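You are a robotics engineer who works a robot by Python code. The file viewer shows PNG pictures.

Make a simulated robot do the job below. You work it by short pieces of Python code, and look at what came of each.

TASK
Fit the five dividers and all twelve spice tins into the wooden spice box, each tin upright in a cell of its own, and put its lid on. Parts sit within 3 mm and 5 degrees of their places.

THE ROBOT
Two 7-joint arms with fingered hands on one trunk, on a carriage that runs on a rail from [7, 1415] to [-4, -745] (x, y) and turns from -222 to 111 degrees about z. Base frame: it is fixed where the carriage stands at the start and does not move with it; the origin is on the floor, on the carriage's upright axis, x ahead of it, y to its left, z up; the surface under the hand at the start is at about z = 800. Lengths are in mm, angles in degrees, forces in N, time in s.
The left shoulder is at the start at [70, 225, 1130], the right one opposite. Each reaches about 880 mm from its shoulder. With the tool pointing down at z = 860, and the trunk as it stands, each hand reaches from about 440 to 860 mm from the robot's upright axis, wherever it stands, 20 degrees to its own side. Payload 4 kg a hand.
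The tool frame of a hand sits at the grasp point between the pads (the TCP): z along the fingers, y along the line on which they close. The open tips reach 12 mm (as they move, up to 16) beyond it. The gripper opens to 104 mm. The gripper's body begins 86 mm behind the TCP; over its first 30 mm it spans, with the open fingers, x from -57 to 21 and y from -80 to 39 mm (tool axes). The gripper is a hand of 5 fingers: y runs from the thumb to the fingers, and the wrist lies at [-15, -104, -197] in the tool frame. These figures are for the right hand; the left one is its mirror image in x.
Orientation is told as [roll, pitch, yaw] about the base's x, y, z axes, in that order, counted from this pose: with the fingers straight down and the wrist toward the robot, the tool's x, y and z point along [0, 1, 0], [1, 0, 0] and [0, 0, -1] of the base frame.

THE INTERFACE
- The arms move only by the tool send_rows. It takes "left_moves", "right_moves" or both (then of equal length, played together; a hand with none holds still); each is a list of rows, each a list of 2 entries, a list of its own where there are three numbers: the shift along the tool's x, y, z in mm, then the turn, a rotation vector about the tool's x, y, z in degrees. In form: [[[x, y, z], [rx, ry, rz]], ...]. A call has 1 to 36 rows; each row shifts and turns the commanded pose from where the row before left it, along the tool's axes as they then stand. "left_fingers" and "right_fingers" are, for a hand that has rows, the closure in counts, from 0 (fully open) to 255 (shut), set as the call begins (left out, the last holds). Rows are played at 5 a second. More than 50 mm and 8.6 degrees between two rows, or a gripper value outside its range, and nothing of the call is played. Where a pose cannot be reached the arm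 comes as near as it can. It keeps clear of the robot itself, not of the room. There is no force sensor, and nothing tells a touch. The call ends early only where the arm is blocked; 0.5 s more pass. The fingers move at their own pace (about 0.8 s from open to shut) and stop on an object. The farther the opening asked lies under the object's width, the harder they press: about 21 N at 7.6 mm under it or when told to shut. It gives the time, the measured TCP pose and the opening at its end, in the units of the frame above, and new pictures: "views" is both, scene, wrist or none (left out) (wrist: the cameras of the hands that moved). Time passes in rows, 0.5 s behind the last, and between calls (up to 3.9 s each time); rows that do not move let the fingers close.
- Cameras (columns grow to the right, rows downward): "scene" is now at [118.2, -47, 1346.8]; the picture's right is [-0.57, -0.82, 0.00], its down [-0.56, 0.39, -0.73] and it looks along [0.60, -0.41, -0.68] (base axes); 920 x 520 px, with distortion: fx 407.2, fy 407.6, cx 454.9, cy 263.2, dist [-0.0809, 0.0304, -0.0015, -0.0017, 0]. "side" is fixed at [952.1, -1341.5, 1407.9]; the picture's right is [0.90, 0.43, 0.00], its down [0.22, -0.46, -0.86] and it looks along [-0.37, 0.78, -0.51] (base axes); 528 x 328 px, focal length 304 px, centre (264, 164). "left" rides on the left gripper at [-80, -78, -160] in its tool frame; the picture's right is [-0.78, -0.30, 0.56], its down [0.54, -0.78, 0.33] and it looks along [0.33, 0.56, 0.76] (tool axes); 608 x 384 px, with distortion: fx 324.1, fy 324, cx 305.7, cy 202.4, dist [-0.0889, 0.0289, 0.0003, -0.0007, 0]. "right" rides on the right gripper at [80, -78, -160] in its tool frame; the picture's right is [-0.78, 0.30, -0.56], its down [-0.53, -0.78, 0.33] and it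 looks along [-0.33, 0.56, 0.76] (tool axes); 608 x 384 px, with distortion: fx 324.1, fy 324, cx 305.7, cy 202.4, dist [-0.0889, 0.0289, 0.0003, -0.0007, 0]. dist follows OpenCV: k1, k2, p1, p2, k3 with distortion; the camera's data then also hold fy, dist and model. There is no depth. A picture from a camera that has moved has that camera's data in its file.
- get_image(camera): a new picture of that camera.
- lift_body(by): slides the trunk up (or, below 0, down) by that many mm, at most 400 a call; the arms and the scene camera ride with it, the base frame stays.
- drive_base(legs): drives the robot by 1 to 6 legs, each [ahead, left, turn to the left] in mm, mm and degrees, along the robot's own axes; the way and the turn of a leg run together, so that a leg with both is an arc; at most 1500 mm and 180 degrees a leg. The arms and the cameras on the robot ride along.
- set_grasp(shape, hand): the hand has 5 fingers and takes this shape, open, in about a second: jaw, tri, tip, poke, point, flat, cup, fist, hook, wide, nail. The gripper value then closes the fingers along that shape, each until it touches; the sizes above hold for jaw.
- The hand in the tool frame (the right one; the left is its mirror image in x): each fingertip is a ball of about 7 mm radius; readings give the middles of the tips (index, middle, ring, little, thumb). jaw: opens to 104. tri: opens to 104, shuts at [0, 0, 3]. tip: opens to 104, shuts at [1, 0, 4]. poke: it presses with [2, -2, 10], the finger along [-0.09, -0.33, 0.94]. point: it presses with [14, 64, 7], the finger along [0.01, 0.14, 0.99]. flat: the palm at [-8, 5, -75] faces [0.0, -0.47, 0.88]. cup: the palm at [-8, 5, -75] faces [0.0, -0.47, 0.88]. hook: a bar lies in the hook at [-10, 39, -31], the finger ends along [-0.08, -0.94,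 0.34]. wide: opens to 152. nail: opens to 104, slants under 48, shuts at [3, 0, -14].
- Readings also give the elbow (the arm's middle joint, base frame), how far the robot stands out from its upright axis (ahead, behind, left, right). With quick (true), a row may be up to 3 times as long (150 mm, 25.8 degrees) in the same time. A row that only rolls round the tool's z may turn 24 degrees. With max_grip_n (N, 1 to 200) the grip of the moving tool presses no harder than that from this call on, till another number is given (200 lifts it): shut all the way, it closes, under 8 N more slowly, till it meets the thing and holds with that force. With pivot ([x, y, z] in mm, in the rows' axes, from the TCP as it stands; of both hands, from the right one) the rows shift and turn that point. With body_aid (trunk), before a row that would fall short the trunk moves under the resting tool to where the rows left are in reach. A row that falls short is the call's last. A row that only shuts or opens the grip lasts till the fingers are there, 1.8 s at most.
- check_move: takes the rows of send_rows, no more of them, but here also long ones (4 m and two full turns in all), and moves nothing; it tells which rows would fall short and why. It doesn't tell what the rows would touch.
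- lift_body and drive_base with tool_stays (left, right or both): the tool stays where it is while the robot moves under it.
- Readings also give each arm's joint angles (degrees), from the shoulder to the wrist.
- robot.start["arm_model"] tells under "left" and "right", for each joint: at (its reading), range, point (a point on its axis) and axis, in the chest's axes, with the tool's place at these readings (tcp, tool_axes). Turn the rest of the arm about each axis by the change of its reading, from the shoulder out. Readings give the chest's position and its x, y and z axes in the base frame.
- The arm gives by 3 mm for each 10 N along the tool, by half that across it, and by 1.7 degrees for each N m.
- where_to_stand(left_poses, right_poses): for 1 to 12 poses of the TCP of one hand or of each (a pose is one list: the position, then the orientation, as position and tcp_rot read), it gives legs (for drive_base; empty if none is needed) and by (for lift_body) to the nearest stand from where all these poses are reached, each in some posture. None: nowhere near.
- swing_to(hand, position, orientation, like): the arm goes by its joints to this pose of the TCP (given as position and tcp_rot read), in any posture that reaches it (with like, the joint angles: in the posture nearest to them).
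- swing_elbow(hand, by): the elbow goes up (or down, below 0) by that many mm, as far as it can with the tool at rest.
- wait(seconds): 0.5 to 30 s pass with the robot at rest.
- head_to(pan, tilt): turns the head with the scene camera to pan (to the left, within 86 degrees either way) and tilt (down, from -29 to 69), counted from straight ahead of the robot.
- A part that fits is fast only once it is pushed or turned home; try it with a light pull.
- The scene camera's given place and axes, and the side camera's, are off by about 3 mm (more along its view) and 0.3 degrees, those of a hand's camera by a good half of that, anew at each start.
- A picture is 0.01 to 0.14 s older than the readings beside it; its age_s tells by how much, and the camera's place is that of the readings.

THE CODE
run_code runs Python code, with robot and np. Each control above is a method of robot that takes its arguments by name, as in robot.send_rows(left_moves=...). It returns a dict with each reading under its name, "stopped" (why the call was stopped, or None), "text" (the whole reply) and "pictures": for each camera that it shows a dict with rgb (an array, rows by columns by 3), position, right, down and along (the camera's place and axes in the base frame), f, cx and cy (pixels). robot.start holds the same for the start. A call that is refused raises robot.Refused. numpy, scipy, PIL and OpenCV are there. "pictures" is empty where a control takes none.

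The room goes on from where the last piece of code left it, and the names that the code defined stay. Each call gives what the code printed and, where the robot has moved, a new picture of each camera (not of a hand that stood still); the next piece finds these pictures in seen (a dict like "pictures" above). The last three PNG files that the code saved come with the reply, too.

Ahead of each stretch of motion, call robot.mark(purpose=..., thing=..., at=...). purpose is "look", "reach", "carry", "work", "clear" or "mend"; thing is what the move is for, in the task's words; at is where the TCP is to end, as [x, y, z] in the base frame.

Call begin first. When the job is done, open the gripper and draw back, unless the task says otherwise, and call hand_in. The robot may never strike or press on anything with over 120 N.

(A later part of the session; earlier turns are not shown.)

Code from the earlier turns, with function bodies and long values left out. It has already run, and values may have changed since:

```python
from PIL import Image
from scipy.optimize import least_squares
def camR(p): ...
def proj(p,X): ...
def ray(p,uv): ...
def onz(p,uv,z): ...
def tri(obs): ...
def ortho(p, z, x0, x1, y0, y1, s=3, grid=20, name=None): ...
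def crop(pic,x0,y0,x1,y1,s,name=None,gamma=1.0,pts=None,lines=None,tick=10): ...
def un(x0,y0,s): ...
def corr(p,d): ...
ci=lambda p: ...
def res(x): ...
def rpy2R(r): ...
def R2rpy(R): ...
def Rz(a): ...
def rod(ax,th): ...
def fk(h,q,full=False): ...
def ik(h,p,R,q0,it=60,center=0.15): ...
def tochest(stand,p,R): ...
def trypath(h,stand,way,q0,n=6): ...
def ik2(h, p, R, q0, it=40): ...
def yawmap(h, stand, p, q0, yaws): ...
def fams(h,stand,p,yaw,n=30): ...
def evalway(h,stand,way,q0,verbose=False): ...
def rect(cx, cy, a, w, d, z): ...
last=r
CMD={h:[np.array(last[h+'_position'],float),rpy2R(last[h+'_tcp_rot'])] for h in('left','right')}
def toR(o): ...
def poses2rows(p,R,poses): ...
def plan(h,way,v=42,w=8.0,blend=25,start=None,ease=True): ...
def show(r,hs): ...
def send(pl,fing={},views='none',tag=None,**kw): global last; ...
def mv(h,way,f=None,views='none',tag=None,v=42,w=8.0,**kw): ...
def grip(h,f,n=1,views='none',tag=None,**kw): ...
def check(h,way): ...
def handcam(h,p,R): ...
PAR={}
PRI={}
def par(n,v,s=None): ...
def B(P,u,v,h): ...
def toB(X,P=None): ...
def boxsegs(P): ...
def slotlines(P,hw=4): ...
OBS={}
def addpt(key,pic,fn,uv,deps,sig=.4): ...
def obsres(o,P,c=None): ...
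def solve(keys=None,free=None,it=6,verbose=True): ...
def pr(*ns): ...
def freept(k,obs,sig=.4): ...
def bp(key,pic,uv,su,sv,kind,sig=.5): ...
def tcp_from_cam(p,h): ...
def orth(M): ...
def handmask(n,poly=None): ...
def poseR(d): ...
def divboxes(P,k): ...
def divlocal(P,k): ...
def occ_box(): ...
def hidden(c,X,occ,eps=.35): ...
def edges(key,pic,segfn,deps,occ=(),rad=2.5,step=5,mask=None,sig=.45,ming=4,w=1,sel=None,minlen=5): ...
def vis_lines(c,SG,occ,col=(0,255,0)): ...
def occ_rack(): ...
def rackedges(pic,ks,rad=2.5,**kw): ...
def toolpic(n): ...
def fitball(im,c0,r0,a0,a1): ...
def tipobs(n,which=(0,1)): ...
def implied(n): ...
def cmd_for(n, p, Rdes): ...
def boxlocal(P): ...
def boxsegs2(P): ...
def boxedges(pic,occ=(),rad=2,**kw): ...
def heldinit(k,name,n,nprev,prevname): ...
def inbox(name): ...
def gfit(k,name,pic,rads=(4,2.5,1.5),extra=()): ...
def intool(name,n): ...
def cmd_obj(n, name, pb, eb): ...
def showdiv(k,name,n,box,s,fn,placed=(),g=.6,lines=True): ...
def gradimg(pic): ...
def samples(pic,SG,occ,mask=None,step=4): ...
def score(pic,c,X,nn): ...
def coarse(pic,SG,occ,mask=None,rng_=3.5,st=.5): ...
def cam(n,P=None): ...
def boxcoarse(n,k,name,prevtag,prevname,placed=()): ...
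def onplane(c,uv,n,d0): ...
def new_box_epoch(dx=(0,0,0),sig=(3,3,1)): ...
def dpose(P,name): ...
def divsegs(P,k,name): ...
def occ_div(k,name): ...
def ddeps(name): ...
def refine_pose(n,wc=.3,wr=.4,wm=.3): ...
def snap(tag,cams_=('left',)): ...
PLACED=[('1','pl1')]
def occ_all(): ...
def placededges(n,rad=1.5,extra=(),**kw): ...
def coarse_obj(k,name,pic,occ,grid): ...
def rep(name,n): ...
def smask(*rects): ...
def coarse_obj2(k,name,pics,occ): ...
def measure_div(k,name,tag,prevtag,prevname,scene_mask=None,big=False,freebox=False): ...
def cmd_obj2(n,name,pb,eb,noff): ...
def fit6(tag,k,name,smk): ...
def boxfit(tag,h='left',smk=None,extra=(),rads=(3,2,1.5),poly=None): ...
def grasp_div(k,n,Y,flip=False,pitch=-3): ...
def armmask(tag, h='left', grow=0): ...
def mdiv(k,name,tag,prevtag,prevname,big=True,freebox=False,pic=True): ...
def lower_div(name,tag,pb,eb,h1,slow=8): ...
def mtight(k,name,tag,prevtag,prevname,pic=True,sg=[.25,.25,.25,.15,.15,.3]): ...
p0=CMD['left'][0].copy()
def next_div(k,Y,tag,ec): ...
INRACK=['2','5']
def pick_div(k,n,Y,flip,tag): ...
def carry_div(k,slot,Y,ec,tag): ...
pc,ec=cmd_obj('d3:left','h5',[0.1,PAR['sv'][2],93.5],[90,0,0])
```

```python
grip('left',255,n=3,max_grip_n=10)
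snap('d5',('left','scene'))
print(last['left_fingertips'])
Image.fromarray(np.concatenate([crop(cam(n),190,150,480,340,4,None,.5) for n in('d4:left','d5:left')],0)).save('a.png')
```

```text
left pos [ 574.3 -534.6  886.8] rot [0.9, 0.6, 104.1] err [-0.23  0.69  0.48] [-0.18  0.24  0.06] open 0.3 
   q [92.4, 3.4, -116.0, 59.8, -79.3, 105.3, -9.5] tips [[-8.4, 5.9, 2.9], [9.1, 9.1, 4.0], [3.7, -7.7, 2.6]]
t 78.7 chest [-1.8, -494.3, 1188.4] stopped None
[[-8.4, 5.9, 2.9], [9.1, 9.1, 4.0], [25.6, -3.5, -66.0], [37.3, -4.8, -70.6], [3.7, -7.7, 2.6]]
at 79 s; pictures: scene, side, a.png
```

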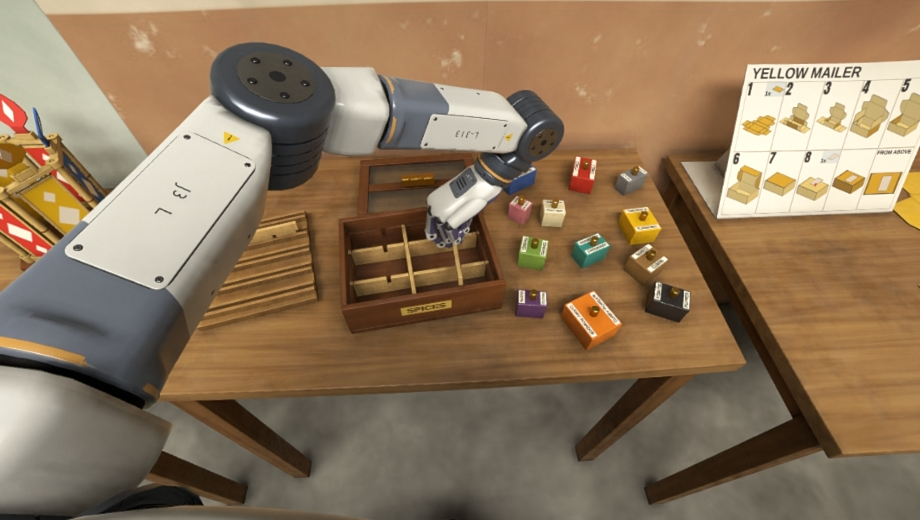

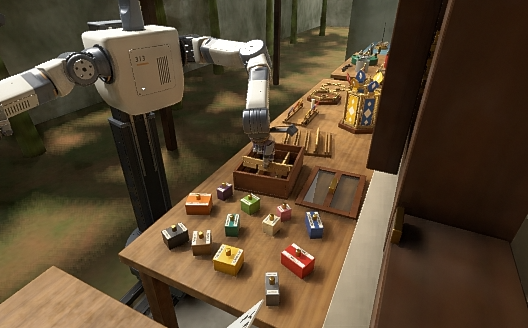

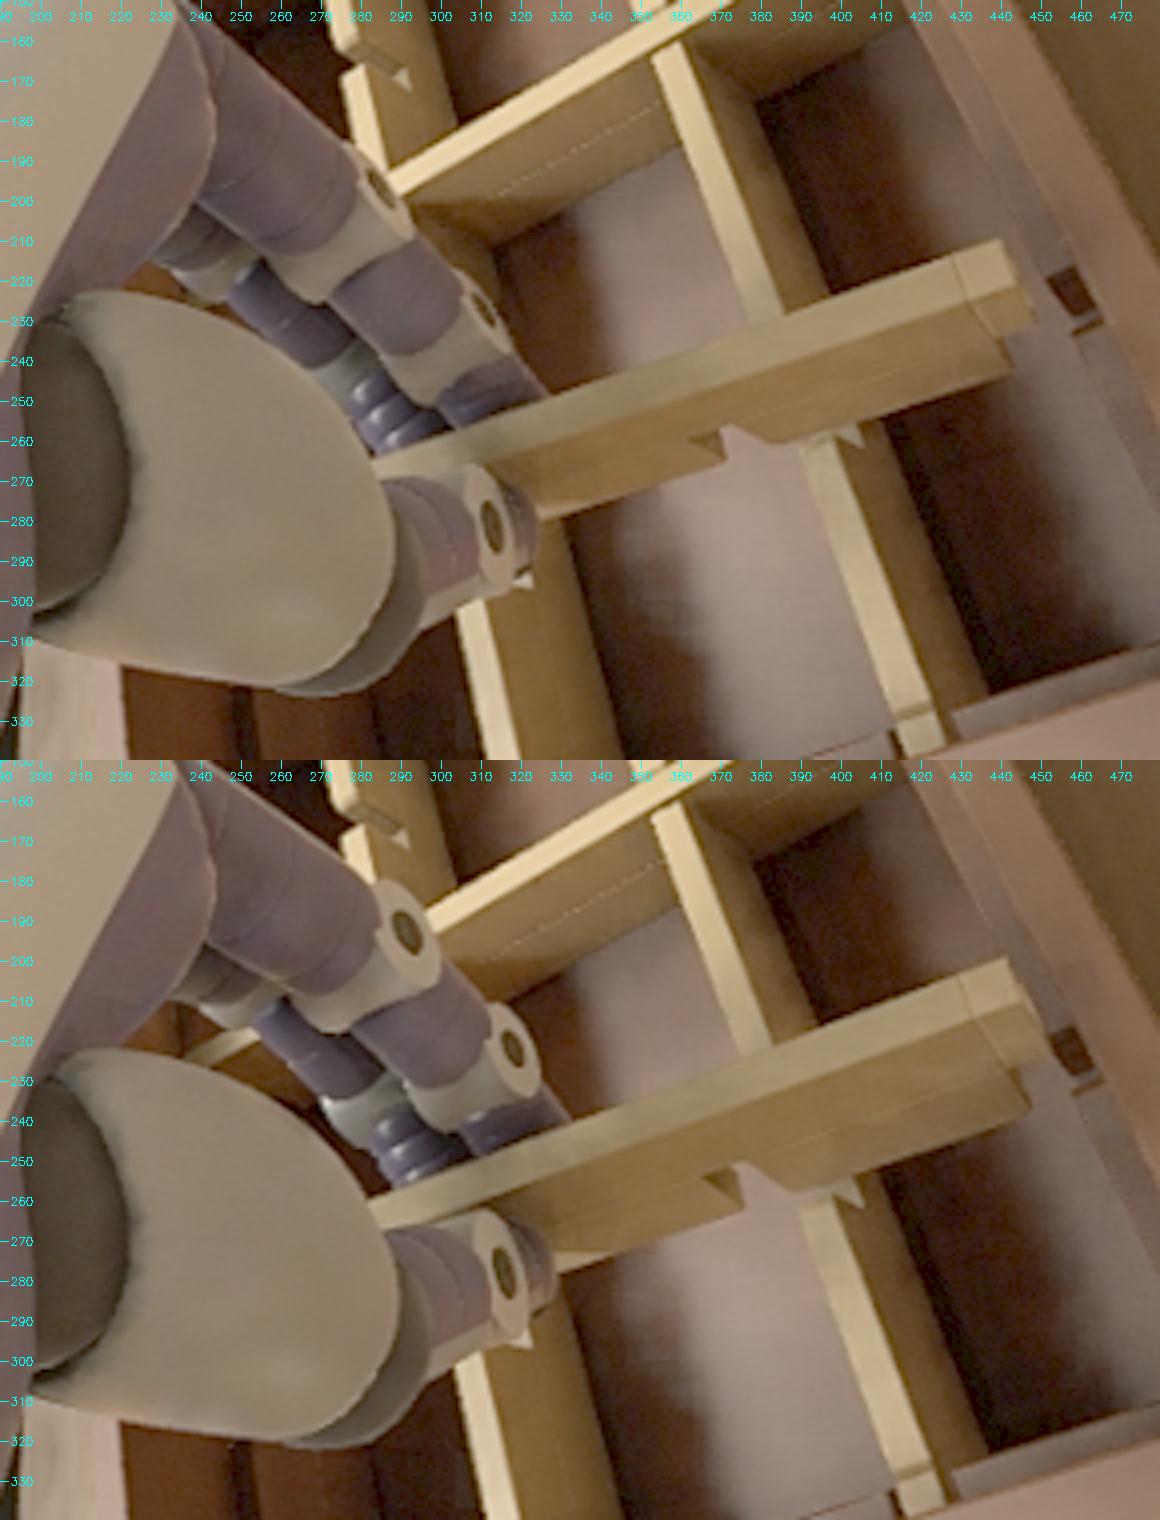

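```python
for k_ in list(OBS):
    if k_[0]=='h5b': OBS.pop(k_)
def ptinit(k,name,n,uvs,locs):
    c=cam(n); base=PAR[name].copy()
    f=lambda x:np.r_[(proj(c,np.array(locs)@poseR(base+x).T+(base+x)[:3])-uvs).ravel(),x/[4,4,1,8,2,8]]
    o=least_squares(f,np.zeros(6)); PAR[name]=base+o.x; print('ptinit',o.x,np.abs(o.fun[:-6]).max())
def mfree(k,name,tag,sg=[2,2,1.,2,1,4.],rads=(2.5,1.5,1.2)):
    n=tag+':left'; s_=tag+':scene'; sm=armmask(tag); PRI[name]=(PAR[name].copy(),np.array(sg))
    for rad in rads:
        oh=occ_div(k,name)
        edges((name,'L'),n,lambda P:divsegs(P,k,name),ddeps(name),oh+occ_all(),rad); edges((name,'S'),s_,lambda P:divsegs(P,k,name),ddeps(name),oh+occ_all(),min(rad,2),mask=sm,w=.5)
        solve([x for x in[(name,'L'),(name,'S')] if x in OBS],free=[name],it=3,verbose=False)
    rep(name,n)
mtight('5','h5c','d5','d4','h5b',pic=False)
Ls,t_=PAR['dl'][1],PAR['dl'][2]/2; tl=PAR['dl'][4]; H_=PAR['dl'][3]; th=PAR['dl'][5]
ptinit('5','h5c','d5:left',np.array([(441,199),(445.5,210.5),(451,222),(447,236),(390,258),(375.5,261.5)]),[(t_,-Ls,0),(-t_,-Ls,0),(-t_,-Ls,-th),(-t_,-Ls+tl,-H_),(-t_,-39.8-3.5,-H_),(-t_,-39.8+3.5,-H_)])
mfree('5','h5c','d5')
showdiv('5','h5c','d5:left',(190,100,500,384),4,'a.png',PLACED,g=.5)
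showdiv('5','h5c','d5:scene',(400,195,515,325),8,'b.png',PLACED)
```

```text
rigid  [  0.47 -64.03  92.88  90.15   0.34   0.16]
h5c in box [  0.33 -64.03  92.84  90.17   0.34  -0.14] +- [0.2  0.14 0.23 0.11 0.14 0.23] 
   in tool [-0.88  5.48  8.48 -6.06 -0.55 -0.77] noise [ 0.38  0.45  0.52 -0.01 -0.06  0.  ] off [-0.11  0.63 -0.99]
{'pl1': [39.8, -0.3, 45.73, -0.01, 0.01, -0.32], 'pl4': [-28.07, -0.02, 45.8, 179.96, 0.01, 0.5], 'pl3': [0.09, 15.15, 45.68, -89.98, 0.01, -0.41]}
ptinit [-2.27 -0.06 -0.42 -2.89  1.66  1.88] 2.6769332219483317
h5c in box [ -1.6  -61.57  93.02  85.98   2.12   4.68] +- [0.11 0.19 0.53 0.16 0.34 0.25] 
   in tool [  1.78   7.14   8.65 -10.23   1.28   3.99] noise [ 0.38  0.45  0.52 -0.01 -0.06  0.  ] off [-0.11  0.63 -0.99]
at 79 s; pictures: a.png, b.png
```

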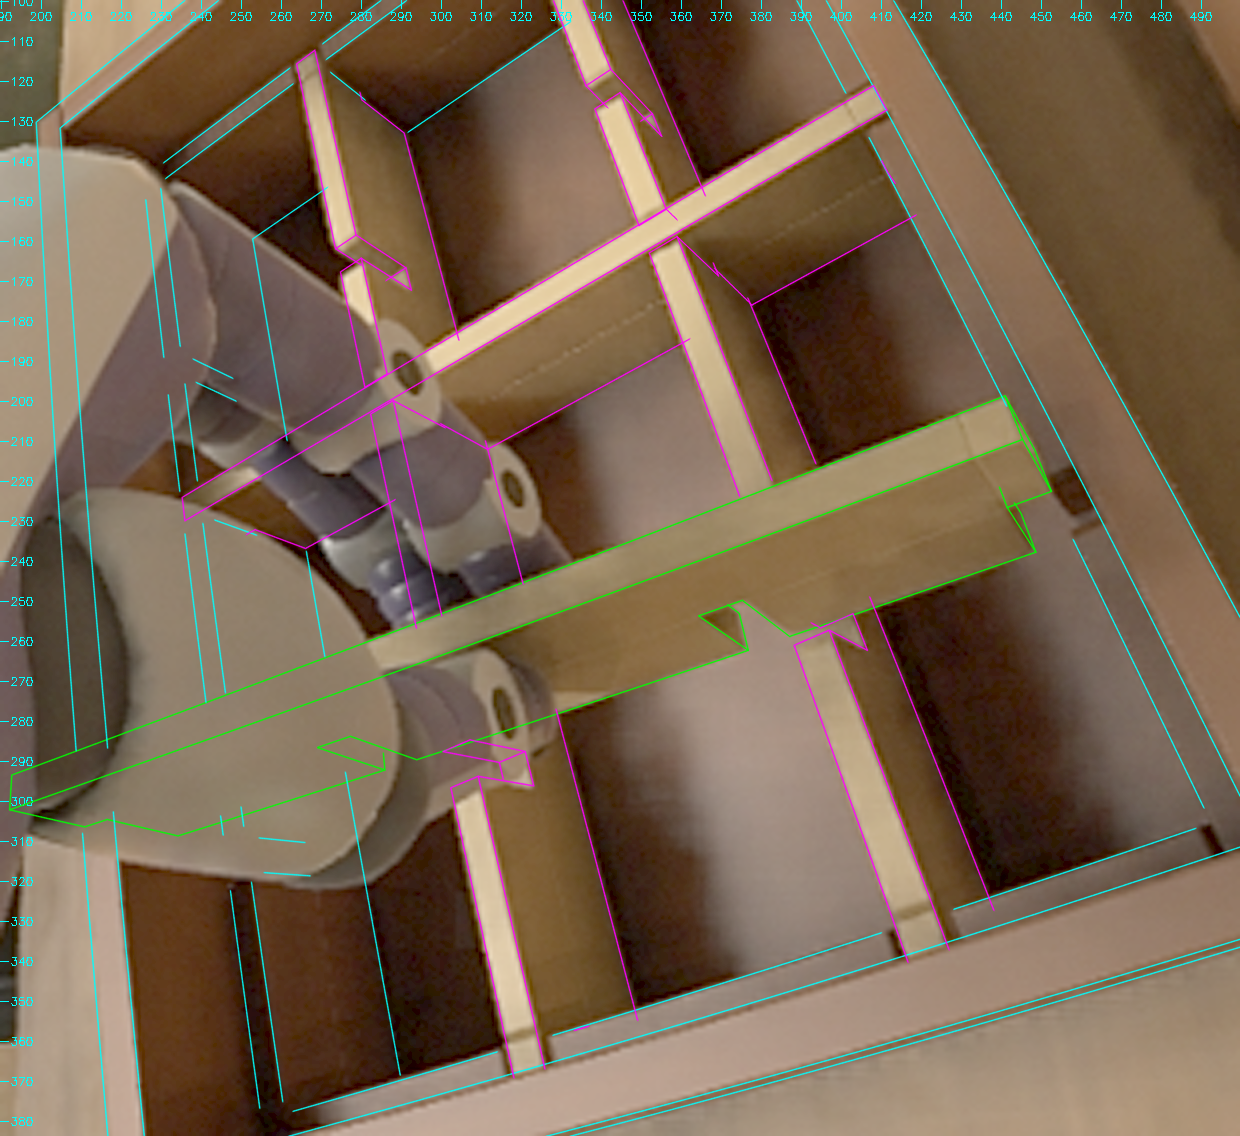

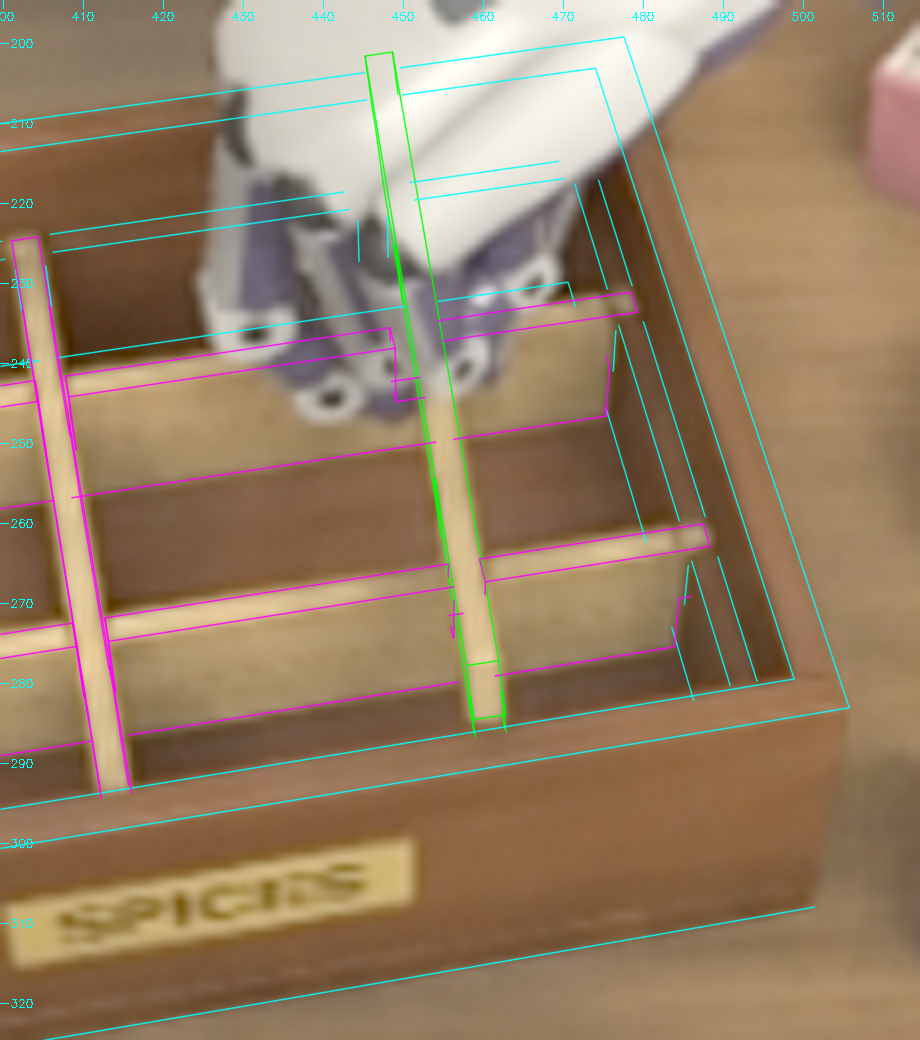

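```python
pc,ec=cmd_obj('d5:left','h5c',[0.1,PAR['sv'][2],93],[90,0,0]); print(pc,ec)
mv('left',[(pc,ec,4)],w=3)
snap('d6',('left','scene'))
mtight('5','h5d','d6','d5','h5c',sg=[.5,.3,.6,.3,.5,.6])
showdiv('5','h5d','d6:scene',(400,195,515,325),8,'b.png',PLACED)
```

```text
[ 576.87 -537.03  886.56] [ -2.29  -3.75 108.06]
left pos [ 576.7 -535.6  885.9] rot [-2.2, -3.6, 108.1] err [-0.17  1.43 -0.66] [-0.17  0.04  0.05] open 0.0 
   q [91.1, -0.6, -117.5, 53.7, -79.0, 109.0, -6.9] tips [[-9.0, 7.4, 4.1], [8.8, 7.7, 3.6], [2.5, -9.0, 3.1]]
t 80.0 chest [-1.9, -494.1, 1188.4] stopped None
rigid  [  0.24 -64.44  92.68  89.78  -0.07   0.11]
h5d in box [ -0.29 -64.46  93.01  89.77   0.13  -0.1 ] +- [0.27 0.21 0.47 0.19 0.39 0.35] 
   in tool [  1.87   7.65   8.99 -10.25   1.48   3.78] noise [0.13 0.68 0.34 0.07 0.08 0.23] off [-0.01  0.98 -1.3 ]
{'pl1': [39.8, -0.28, 45.65, 0.03, 0.03, -0.32], 'pl4': [-28.07, -0.1, 45.83, 179.99, 0.0, 0.44], 'pl3': [0.02, 15.18, 45.75, -89.99, 0.01, -0.46]}
at 80 s; pictures: scene, left, side, a.png, b.png
```

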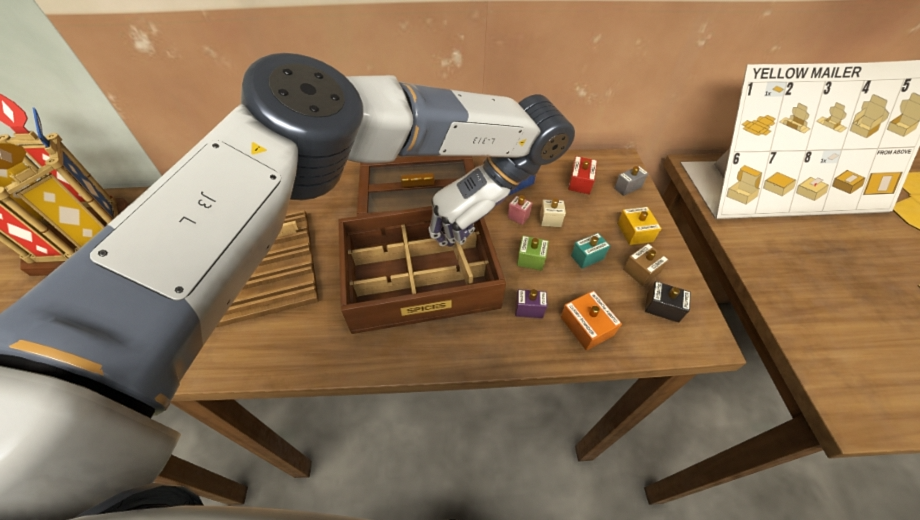

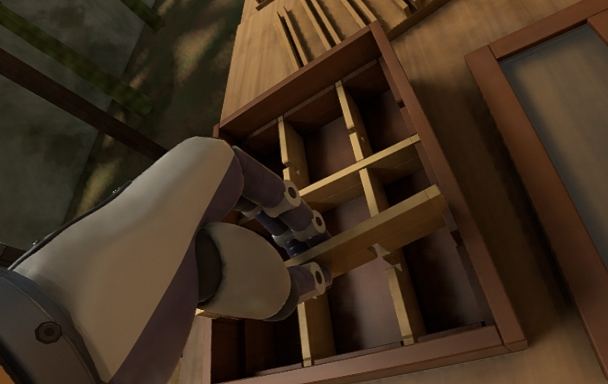

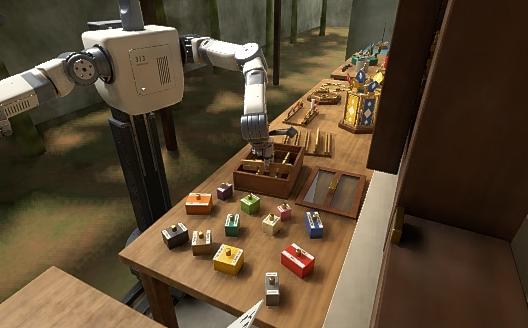

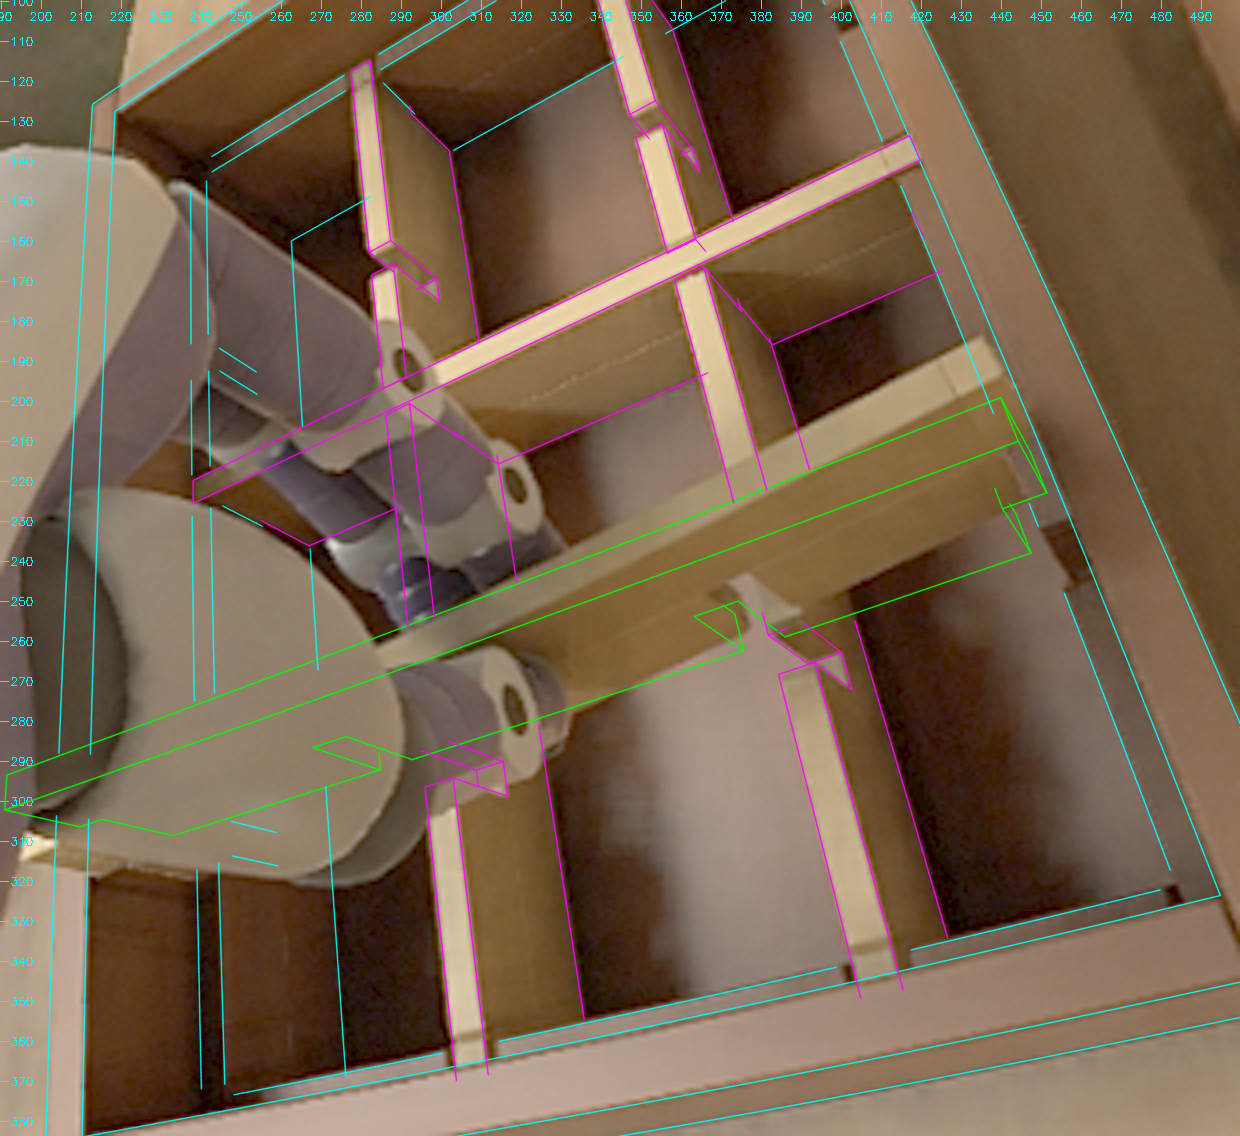

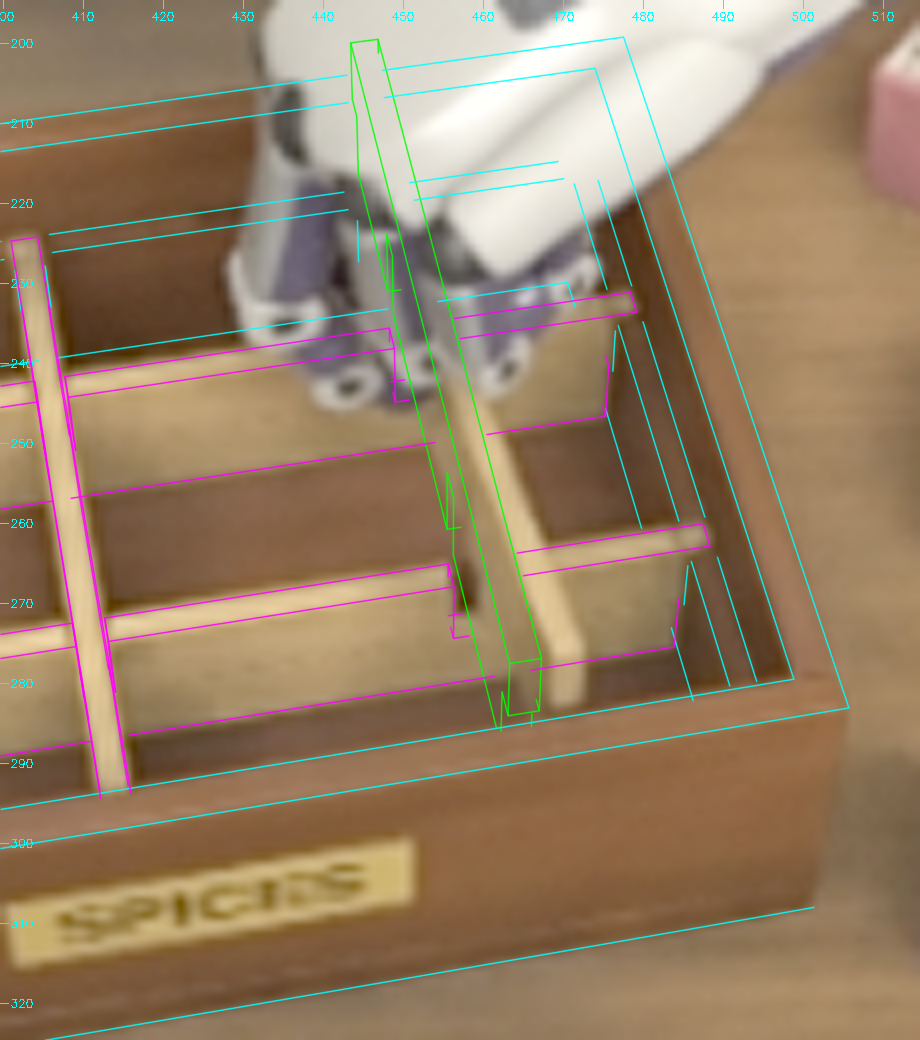

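```python
for k_ in list(OBS):
    if k_[0]=='h5d': OBS.pop(k_)
last=robot.wait(seconds=1.5); show(last,['left'])
snap('d7',('left','scene'))
mtight('5','h5e','d7','d6','h5d',pic=False)
PAR['h5e'][3]+=4
print(coarse_obj2('5','h5e',[('d7:left',None,1),('d7:scene',armmask('d7'),.7)],occ_all()))
mfree('5','h5e','d7')
showdiv('5','h5e','d7:left',(190,100,500,384),4,'a.png',PLACED,g=.5)
showdiv('5','h5e','d7:scene',(400,195,515,325),8,'b.png',PLACED)
Image.fromarray(np.concatenate([crop(cam(n),270,170,470,300,4,None,.5) for n in('d6:left','d7:left')],0)).save('c.png')
```

```text
left pos [ 576.8 -535.8  885.9] rot [-2.2, -3.6, 108.1] err [-0.07  1.23 -0.66] [-0.17  0.04  0.05] open 0.1 
   q [91.1, -0.6, -117.5, 53.7, -79.0, 109.0, -6.9] tips [[-9.0, 7.4, 4.1], [9.3, 6.9, 2.8], [0.5, -8.8, 3.0]]
t 81.5 chest [-1.9, -494.3, 1188.4] stopped None
rigid  [ -0.48 -64.59  92.85  90.14   0.17  -0.1 ]
h5e in box [ -0.46 -64.56  92.91  90.19   0.16  -0.16] +- [0.2  0.15 0.23 0.13 0.15 0.25] 
   in tool [  1.9    7.63   9.05 -10.2    1.47   3.71] noise [ 0.48  0.18  0.72 -0.12 -0.1  -0.02] off [-0.19  0.87 -1.47]
{'pl1': [39.8, -0.22, 45.69, 0.02, 0.02, -0.33], 'pl4': [-28.06, -0.06, 45.8, 179.97, 0.0, 0.43], 'pl3': [-0.05, 15.15, 45.82, -89.98, 0.01, -0.42]}
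[(np.float64(-7.63), array([ 3. , -0.7, -0.3,  5.1,  0.3,  0.2])), (np.float64(-7.63), array([ 3. , -0.7, -0.1,  5. ,  0.3,  0.2])), (np.float64(-6.62), array([-0.5, -1.9,  0.6,  4.7,  0.1,  0.1]))]
h5e in box [  2.4  -65.55  92.51  99.32   0.48   0.07] +- [0.1  0.22 0.37 0.14 0.28 0.25] 
   in tool [ 0.39  5.    8.65 -1.1   2.39  3.69] noise [ 0.48  0.18  0.72 -0.12 -0.1  -0.02] off [-0.19  0.87 -1.47]
at 82 s; pictures: scene, side, a.png, b.png, c.png
```

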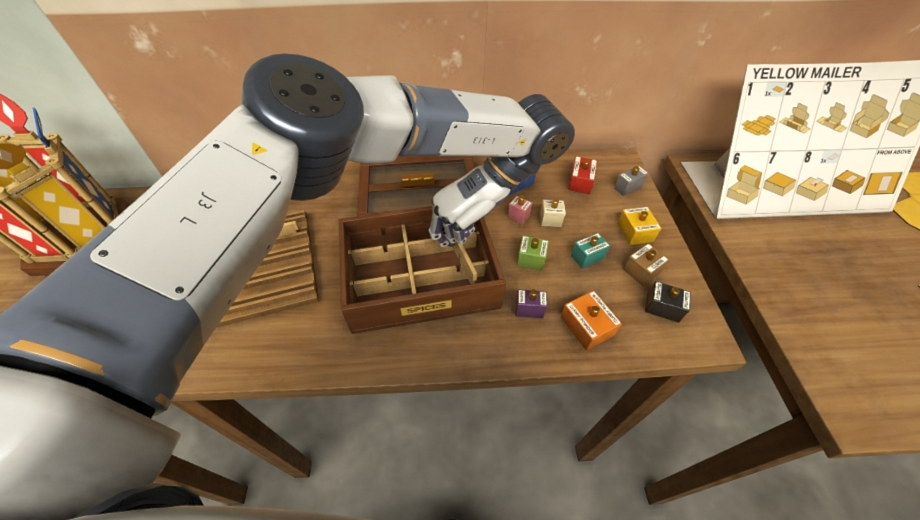

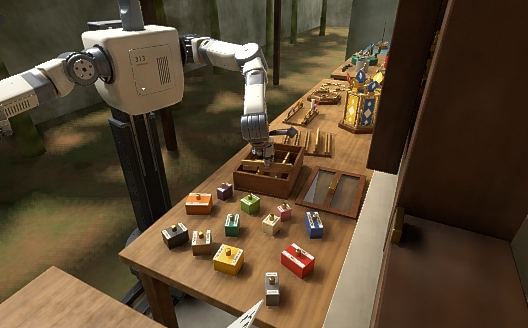

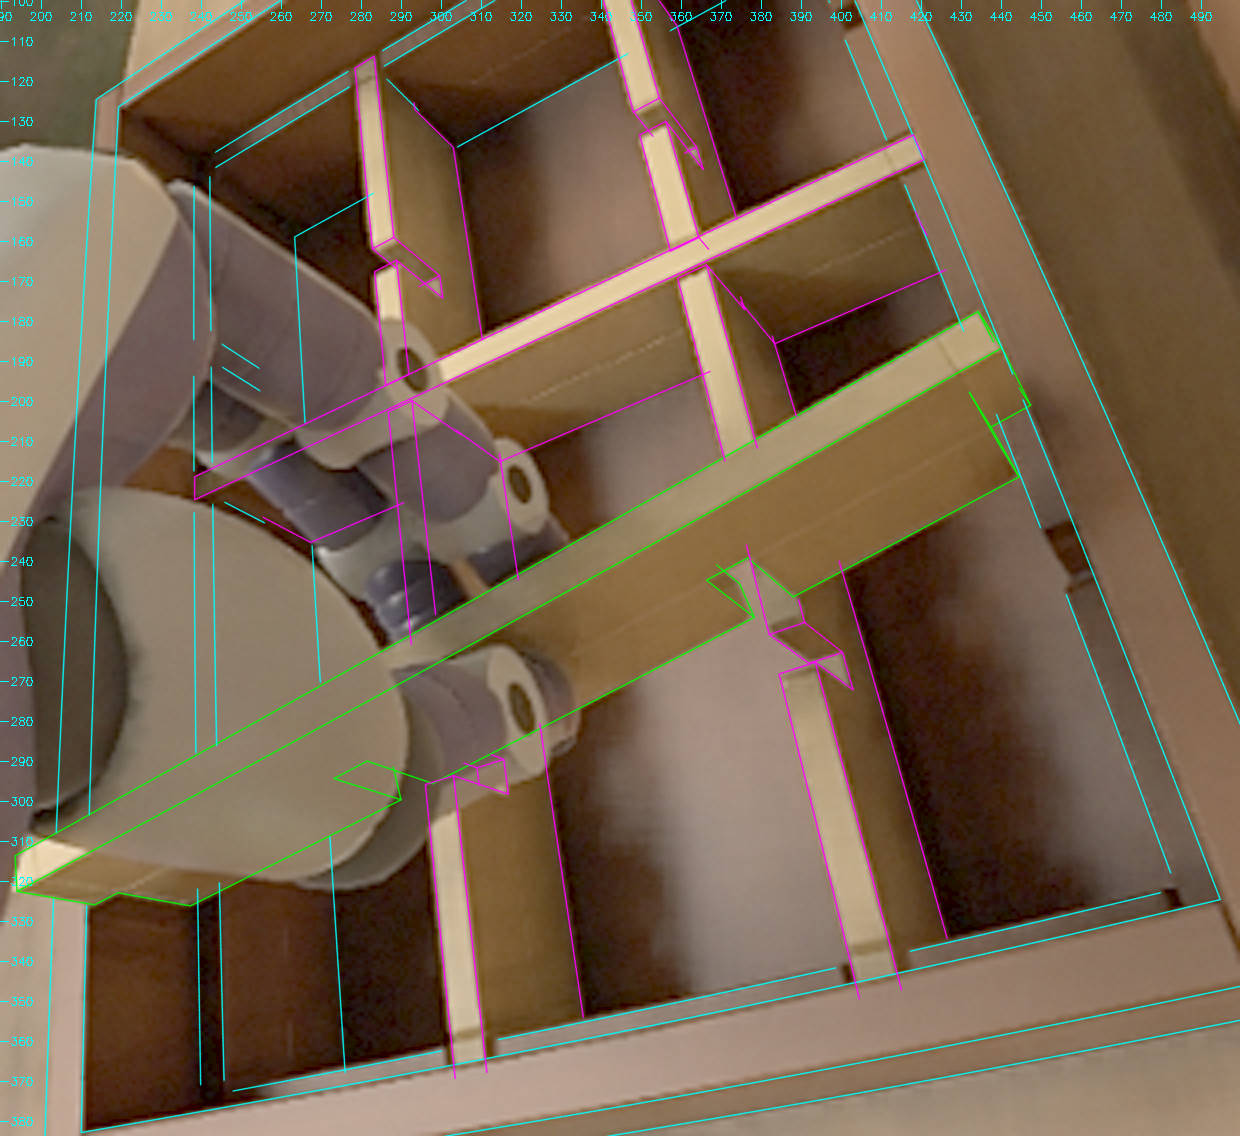

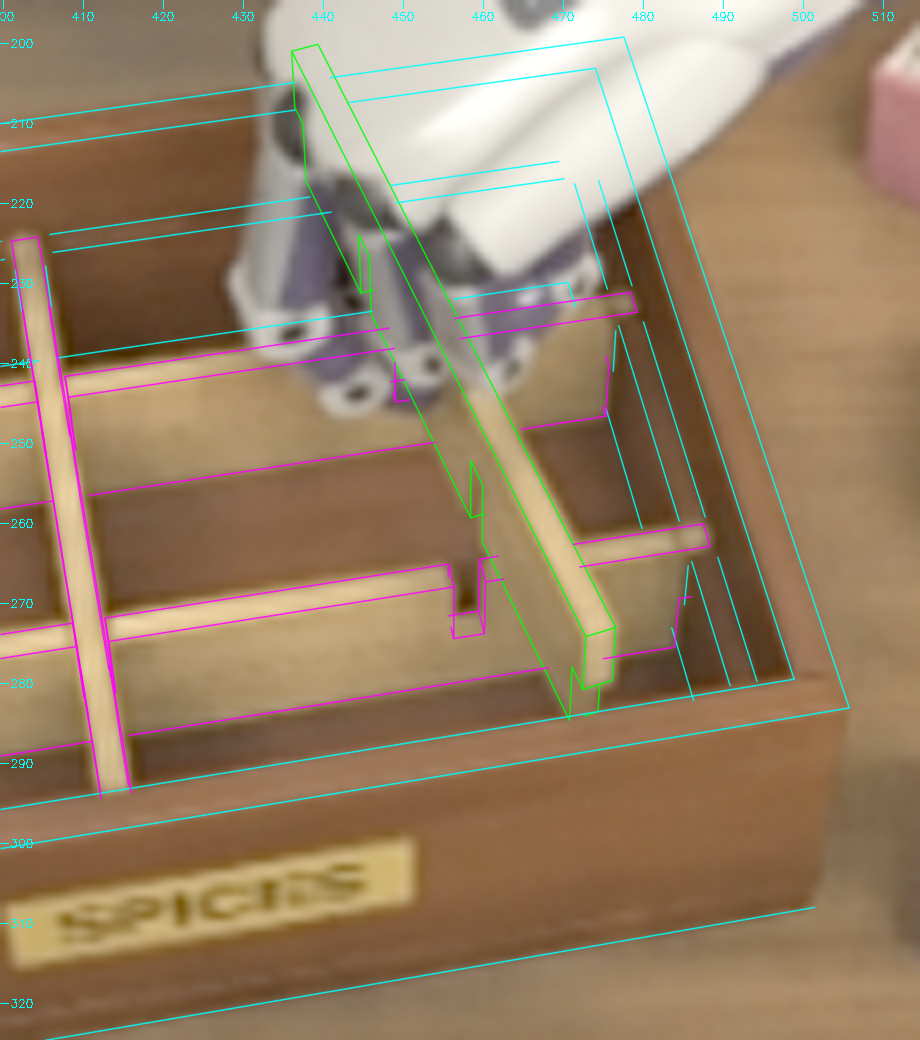

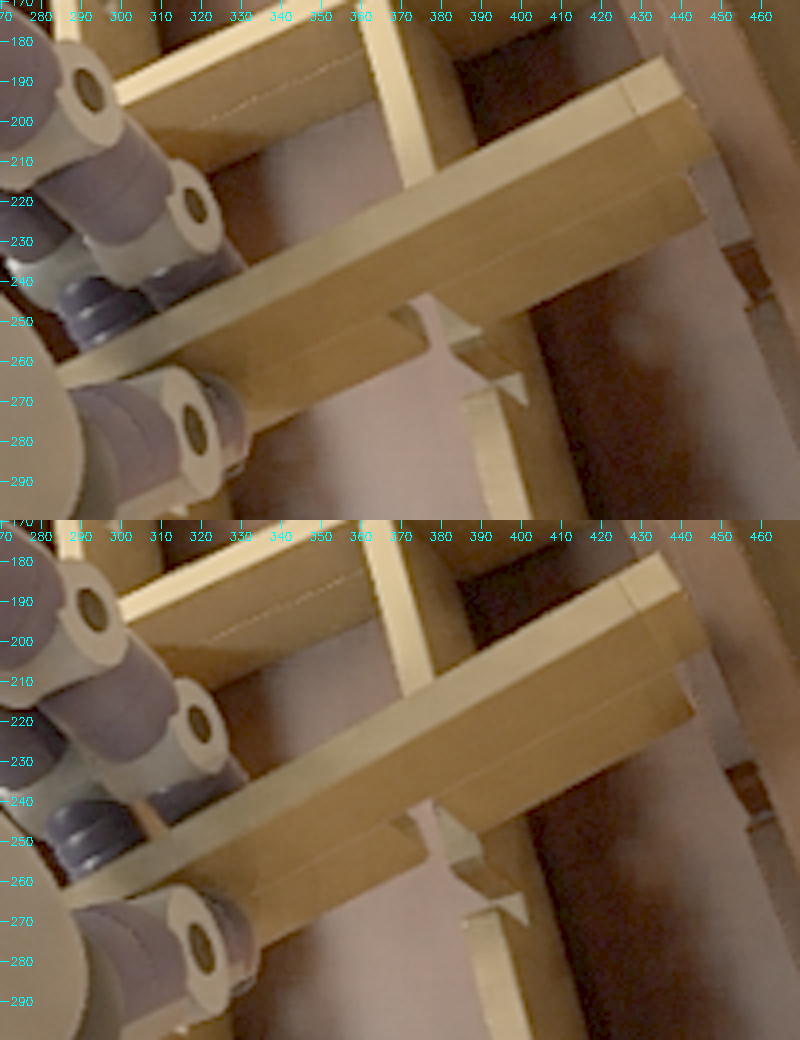

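```python
last=robot.wait(seconds=3); show(last,['left'])
snap('d8',('left','scene'))
mtight('5','h5f','d8','d7','h5e',pic=False)
print(coarse_obj2('5','h5f',[('d8:left',None,1),('d8:scene',armmask('d8'),.7)],occ_all()))
mfree('5','h5f','d8')
showdiv('5','h5f','d8:left',(190,100,500,384),4,'a.png',PLACED,g=.5)
```

```text
left pos [ 576.8 -535.8  885.9] rot [-2.2, -3.6, 108.1] err [-0.07  1.23 -0.66] [-0.17  0.04  0.05] open 0.0 
   q [91.1, -0.6, -117.5, 53.7, -79.0, 109.0, -6.9] tips [[-9.0, 7.4, 4.1], [8.5, 8.0, 3.9], [0.3, -8.9, 3.1]]
t 84.5 chest [-1.9, -494.3, 1188.4] stopped None
rigid  [  2.37 -65.51  92.49  99.31   0.48   0.07]
h5f in box [  2.76 -65.44  92.54  99.65   0.28   0.15] +- [0.08 0.1  0.19 0.07 0.12 0.18] 
   in tool [ 0.39  4.6   8.69 -0.75  2.21  3.76] noise [ 0.41  0.17  0.73 -0.12 -0.09 -0.01] off [-0.23  0.9  -1.48]
{'pl1': [39.79, -0.29, 45.6, 0.01, 0.02, -0.37], 'pl4': [-28.08, -0.08, 45.76, 179.97, 0.0, 0.46], 'pl3': [-0.03, 15.16, 45.87, -89.97, 0.01, -0.4]}
[(np.float64(-7.91), array([ 0. ,  0.1, -0.4,  0.3,  0.1,  0.3])), (np.float64(-7.91), array([ 0. ,  0.1, -0.4,  0.3,  0.2,  0.4])), (np.float64(-7.9), array([ 0. ,  0.1, -0.3,  0.2,  0. ,  0.3]))]
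h5f in box [  2.83 -65.37  92.33  99.82   0.34   0.25] +- [0.1  0.22 0.35 0.14 0.27 0.25] 
   in tool [ 0.44  4.53  8.47 -0.59  2.28  3.84] noise [ 0.41  0.17  0.73 -0.12 -0.09 -0.01] off [-0.23  0.9  -1.48]
at 85 s; pictures: scene, side, a.png
```

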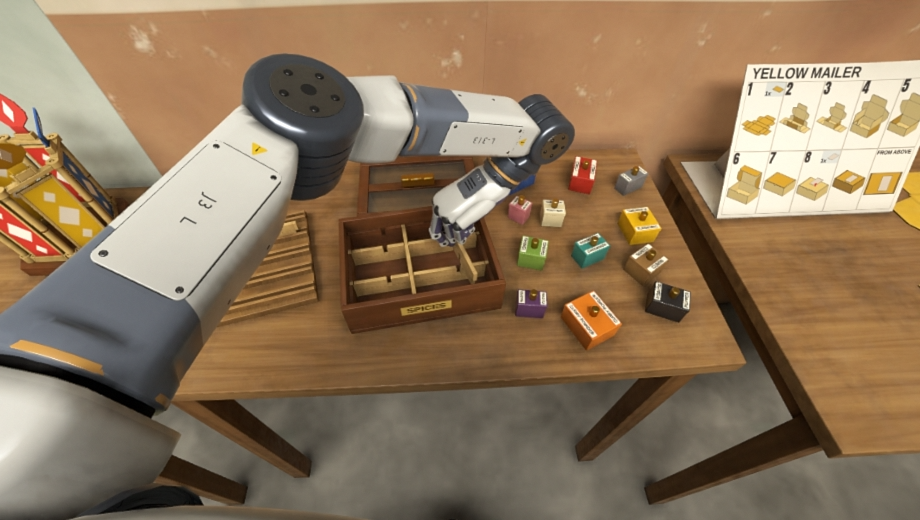

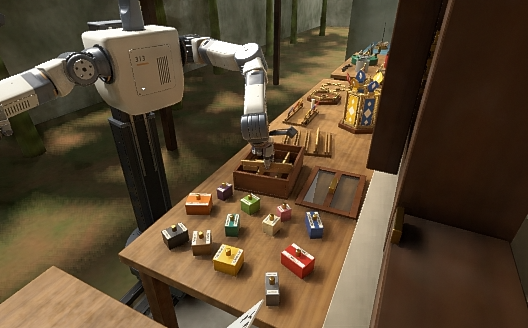

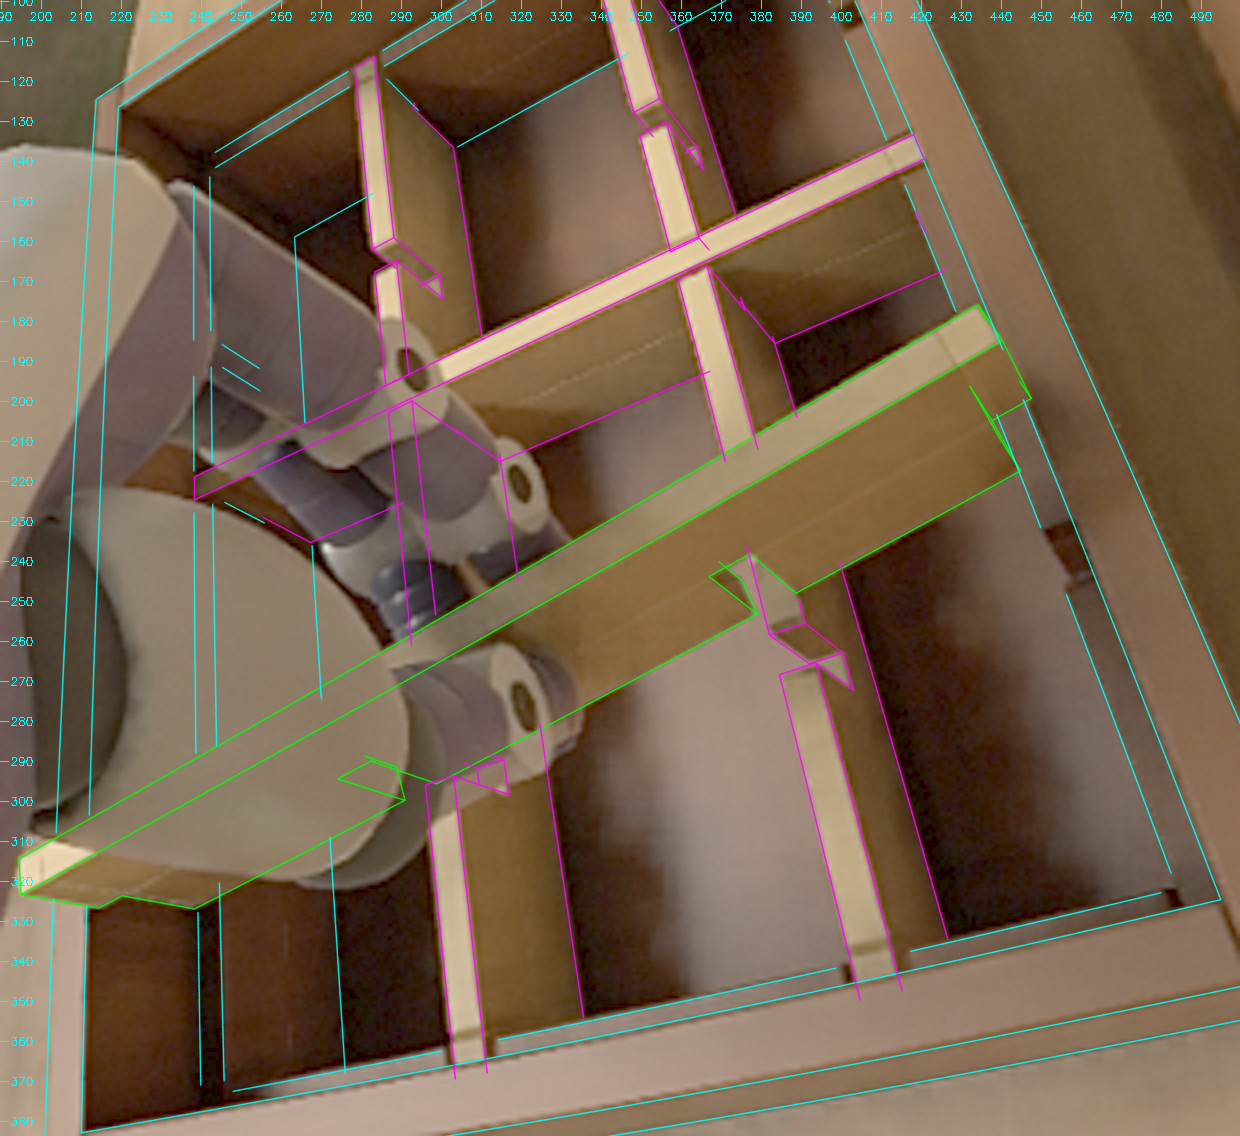

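```python
pc,ec=cmd_obj('d8:left','h5f',[0.1,PAR['sv'][2],92.3],[90,0,0]); print(pc,ec)
mv('left',[(pc,ec,4)],w=4)
snap('d9',('left','scene'))
mtight('5','h5g','d9','d8','h5f',sg=[.4,.3,.4,.3,.3,.5])
x=inbox('h5g'); y=intool('h5g','d9:left')-intool('h5f','d8:left'); print(y)
```

```text
[ 574.34 -537.61  886.56] [-2.64 -3.99 98.26]
left pos [ 574.3 -536.9  885. ] rot [-2.6, -3.8, 98.2] err [-0.04  0.71 -1.56] [-0.19  0.01 -0.06] open 0.0 
   q [92.9, 0.6, -118.6, 61.0, -82.9, 106.4, -10.7] tips [[-9.0, 7.4, 4.1], [8.5, 8.0, 3.9], [0.3, -8.9, 3.1]]
t 85.6 chest [-1.8, -494.3, 1188.4] stopped None
rigid  [  0.19 -64.73  91.98  90.16  -0.21  -0.04]
h5g in box [  0.14 -64.74  92.01  90.11  -0.35  -0.02] +- [0.09 0.14 0.26 0.1  0.19 0.21] 
   in tool [ 0.43  4.58  8.5  -0.64  2.14  3.87] noise [ 0.95 -0.43  0.7  -0.16 -0.19 -0.24] off [-0.13  1.03 -1.78]
{'pl1': [39.73, -0.31, 45.53, -0.05, 0.02, -0.43], 'pl4': [-28.06, -0.03, 45.75, 179.94, 0.03, 0.63], 'pl3': [0.01, 15.13, 45.72, -89.98, 0.01, -0.35]}
[-0.01  0.04  0.03 -0.05 -0.14  0.02]
at 86 s; pictures: scene, left, side, a.png
```

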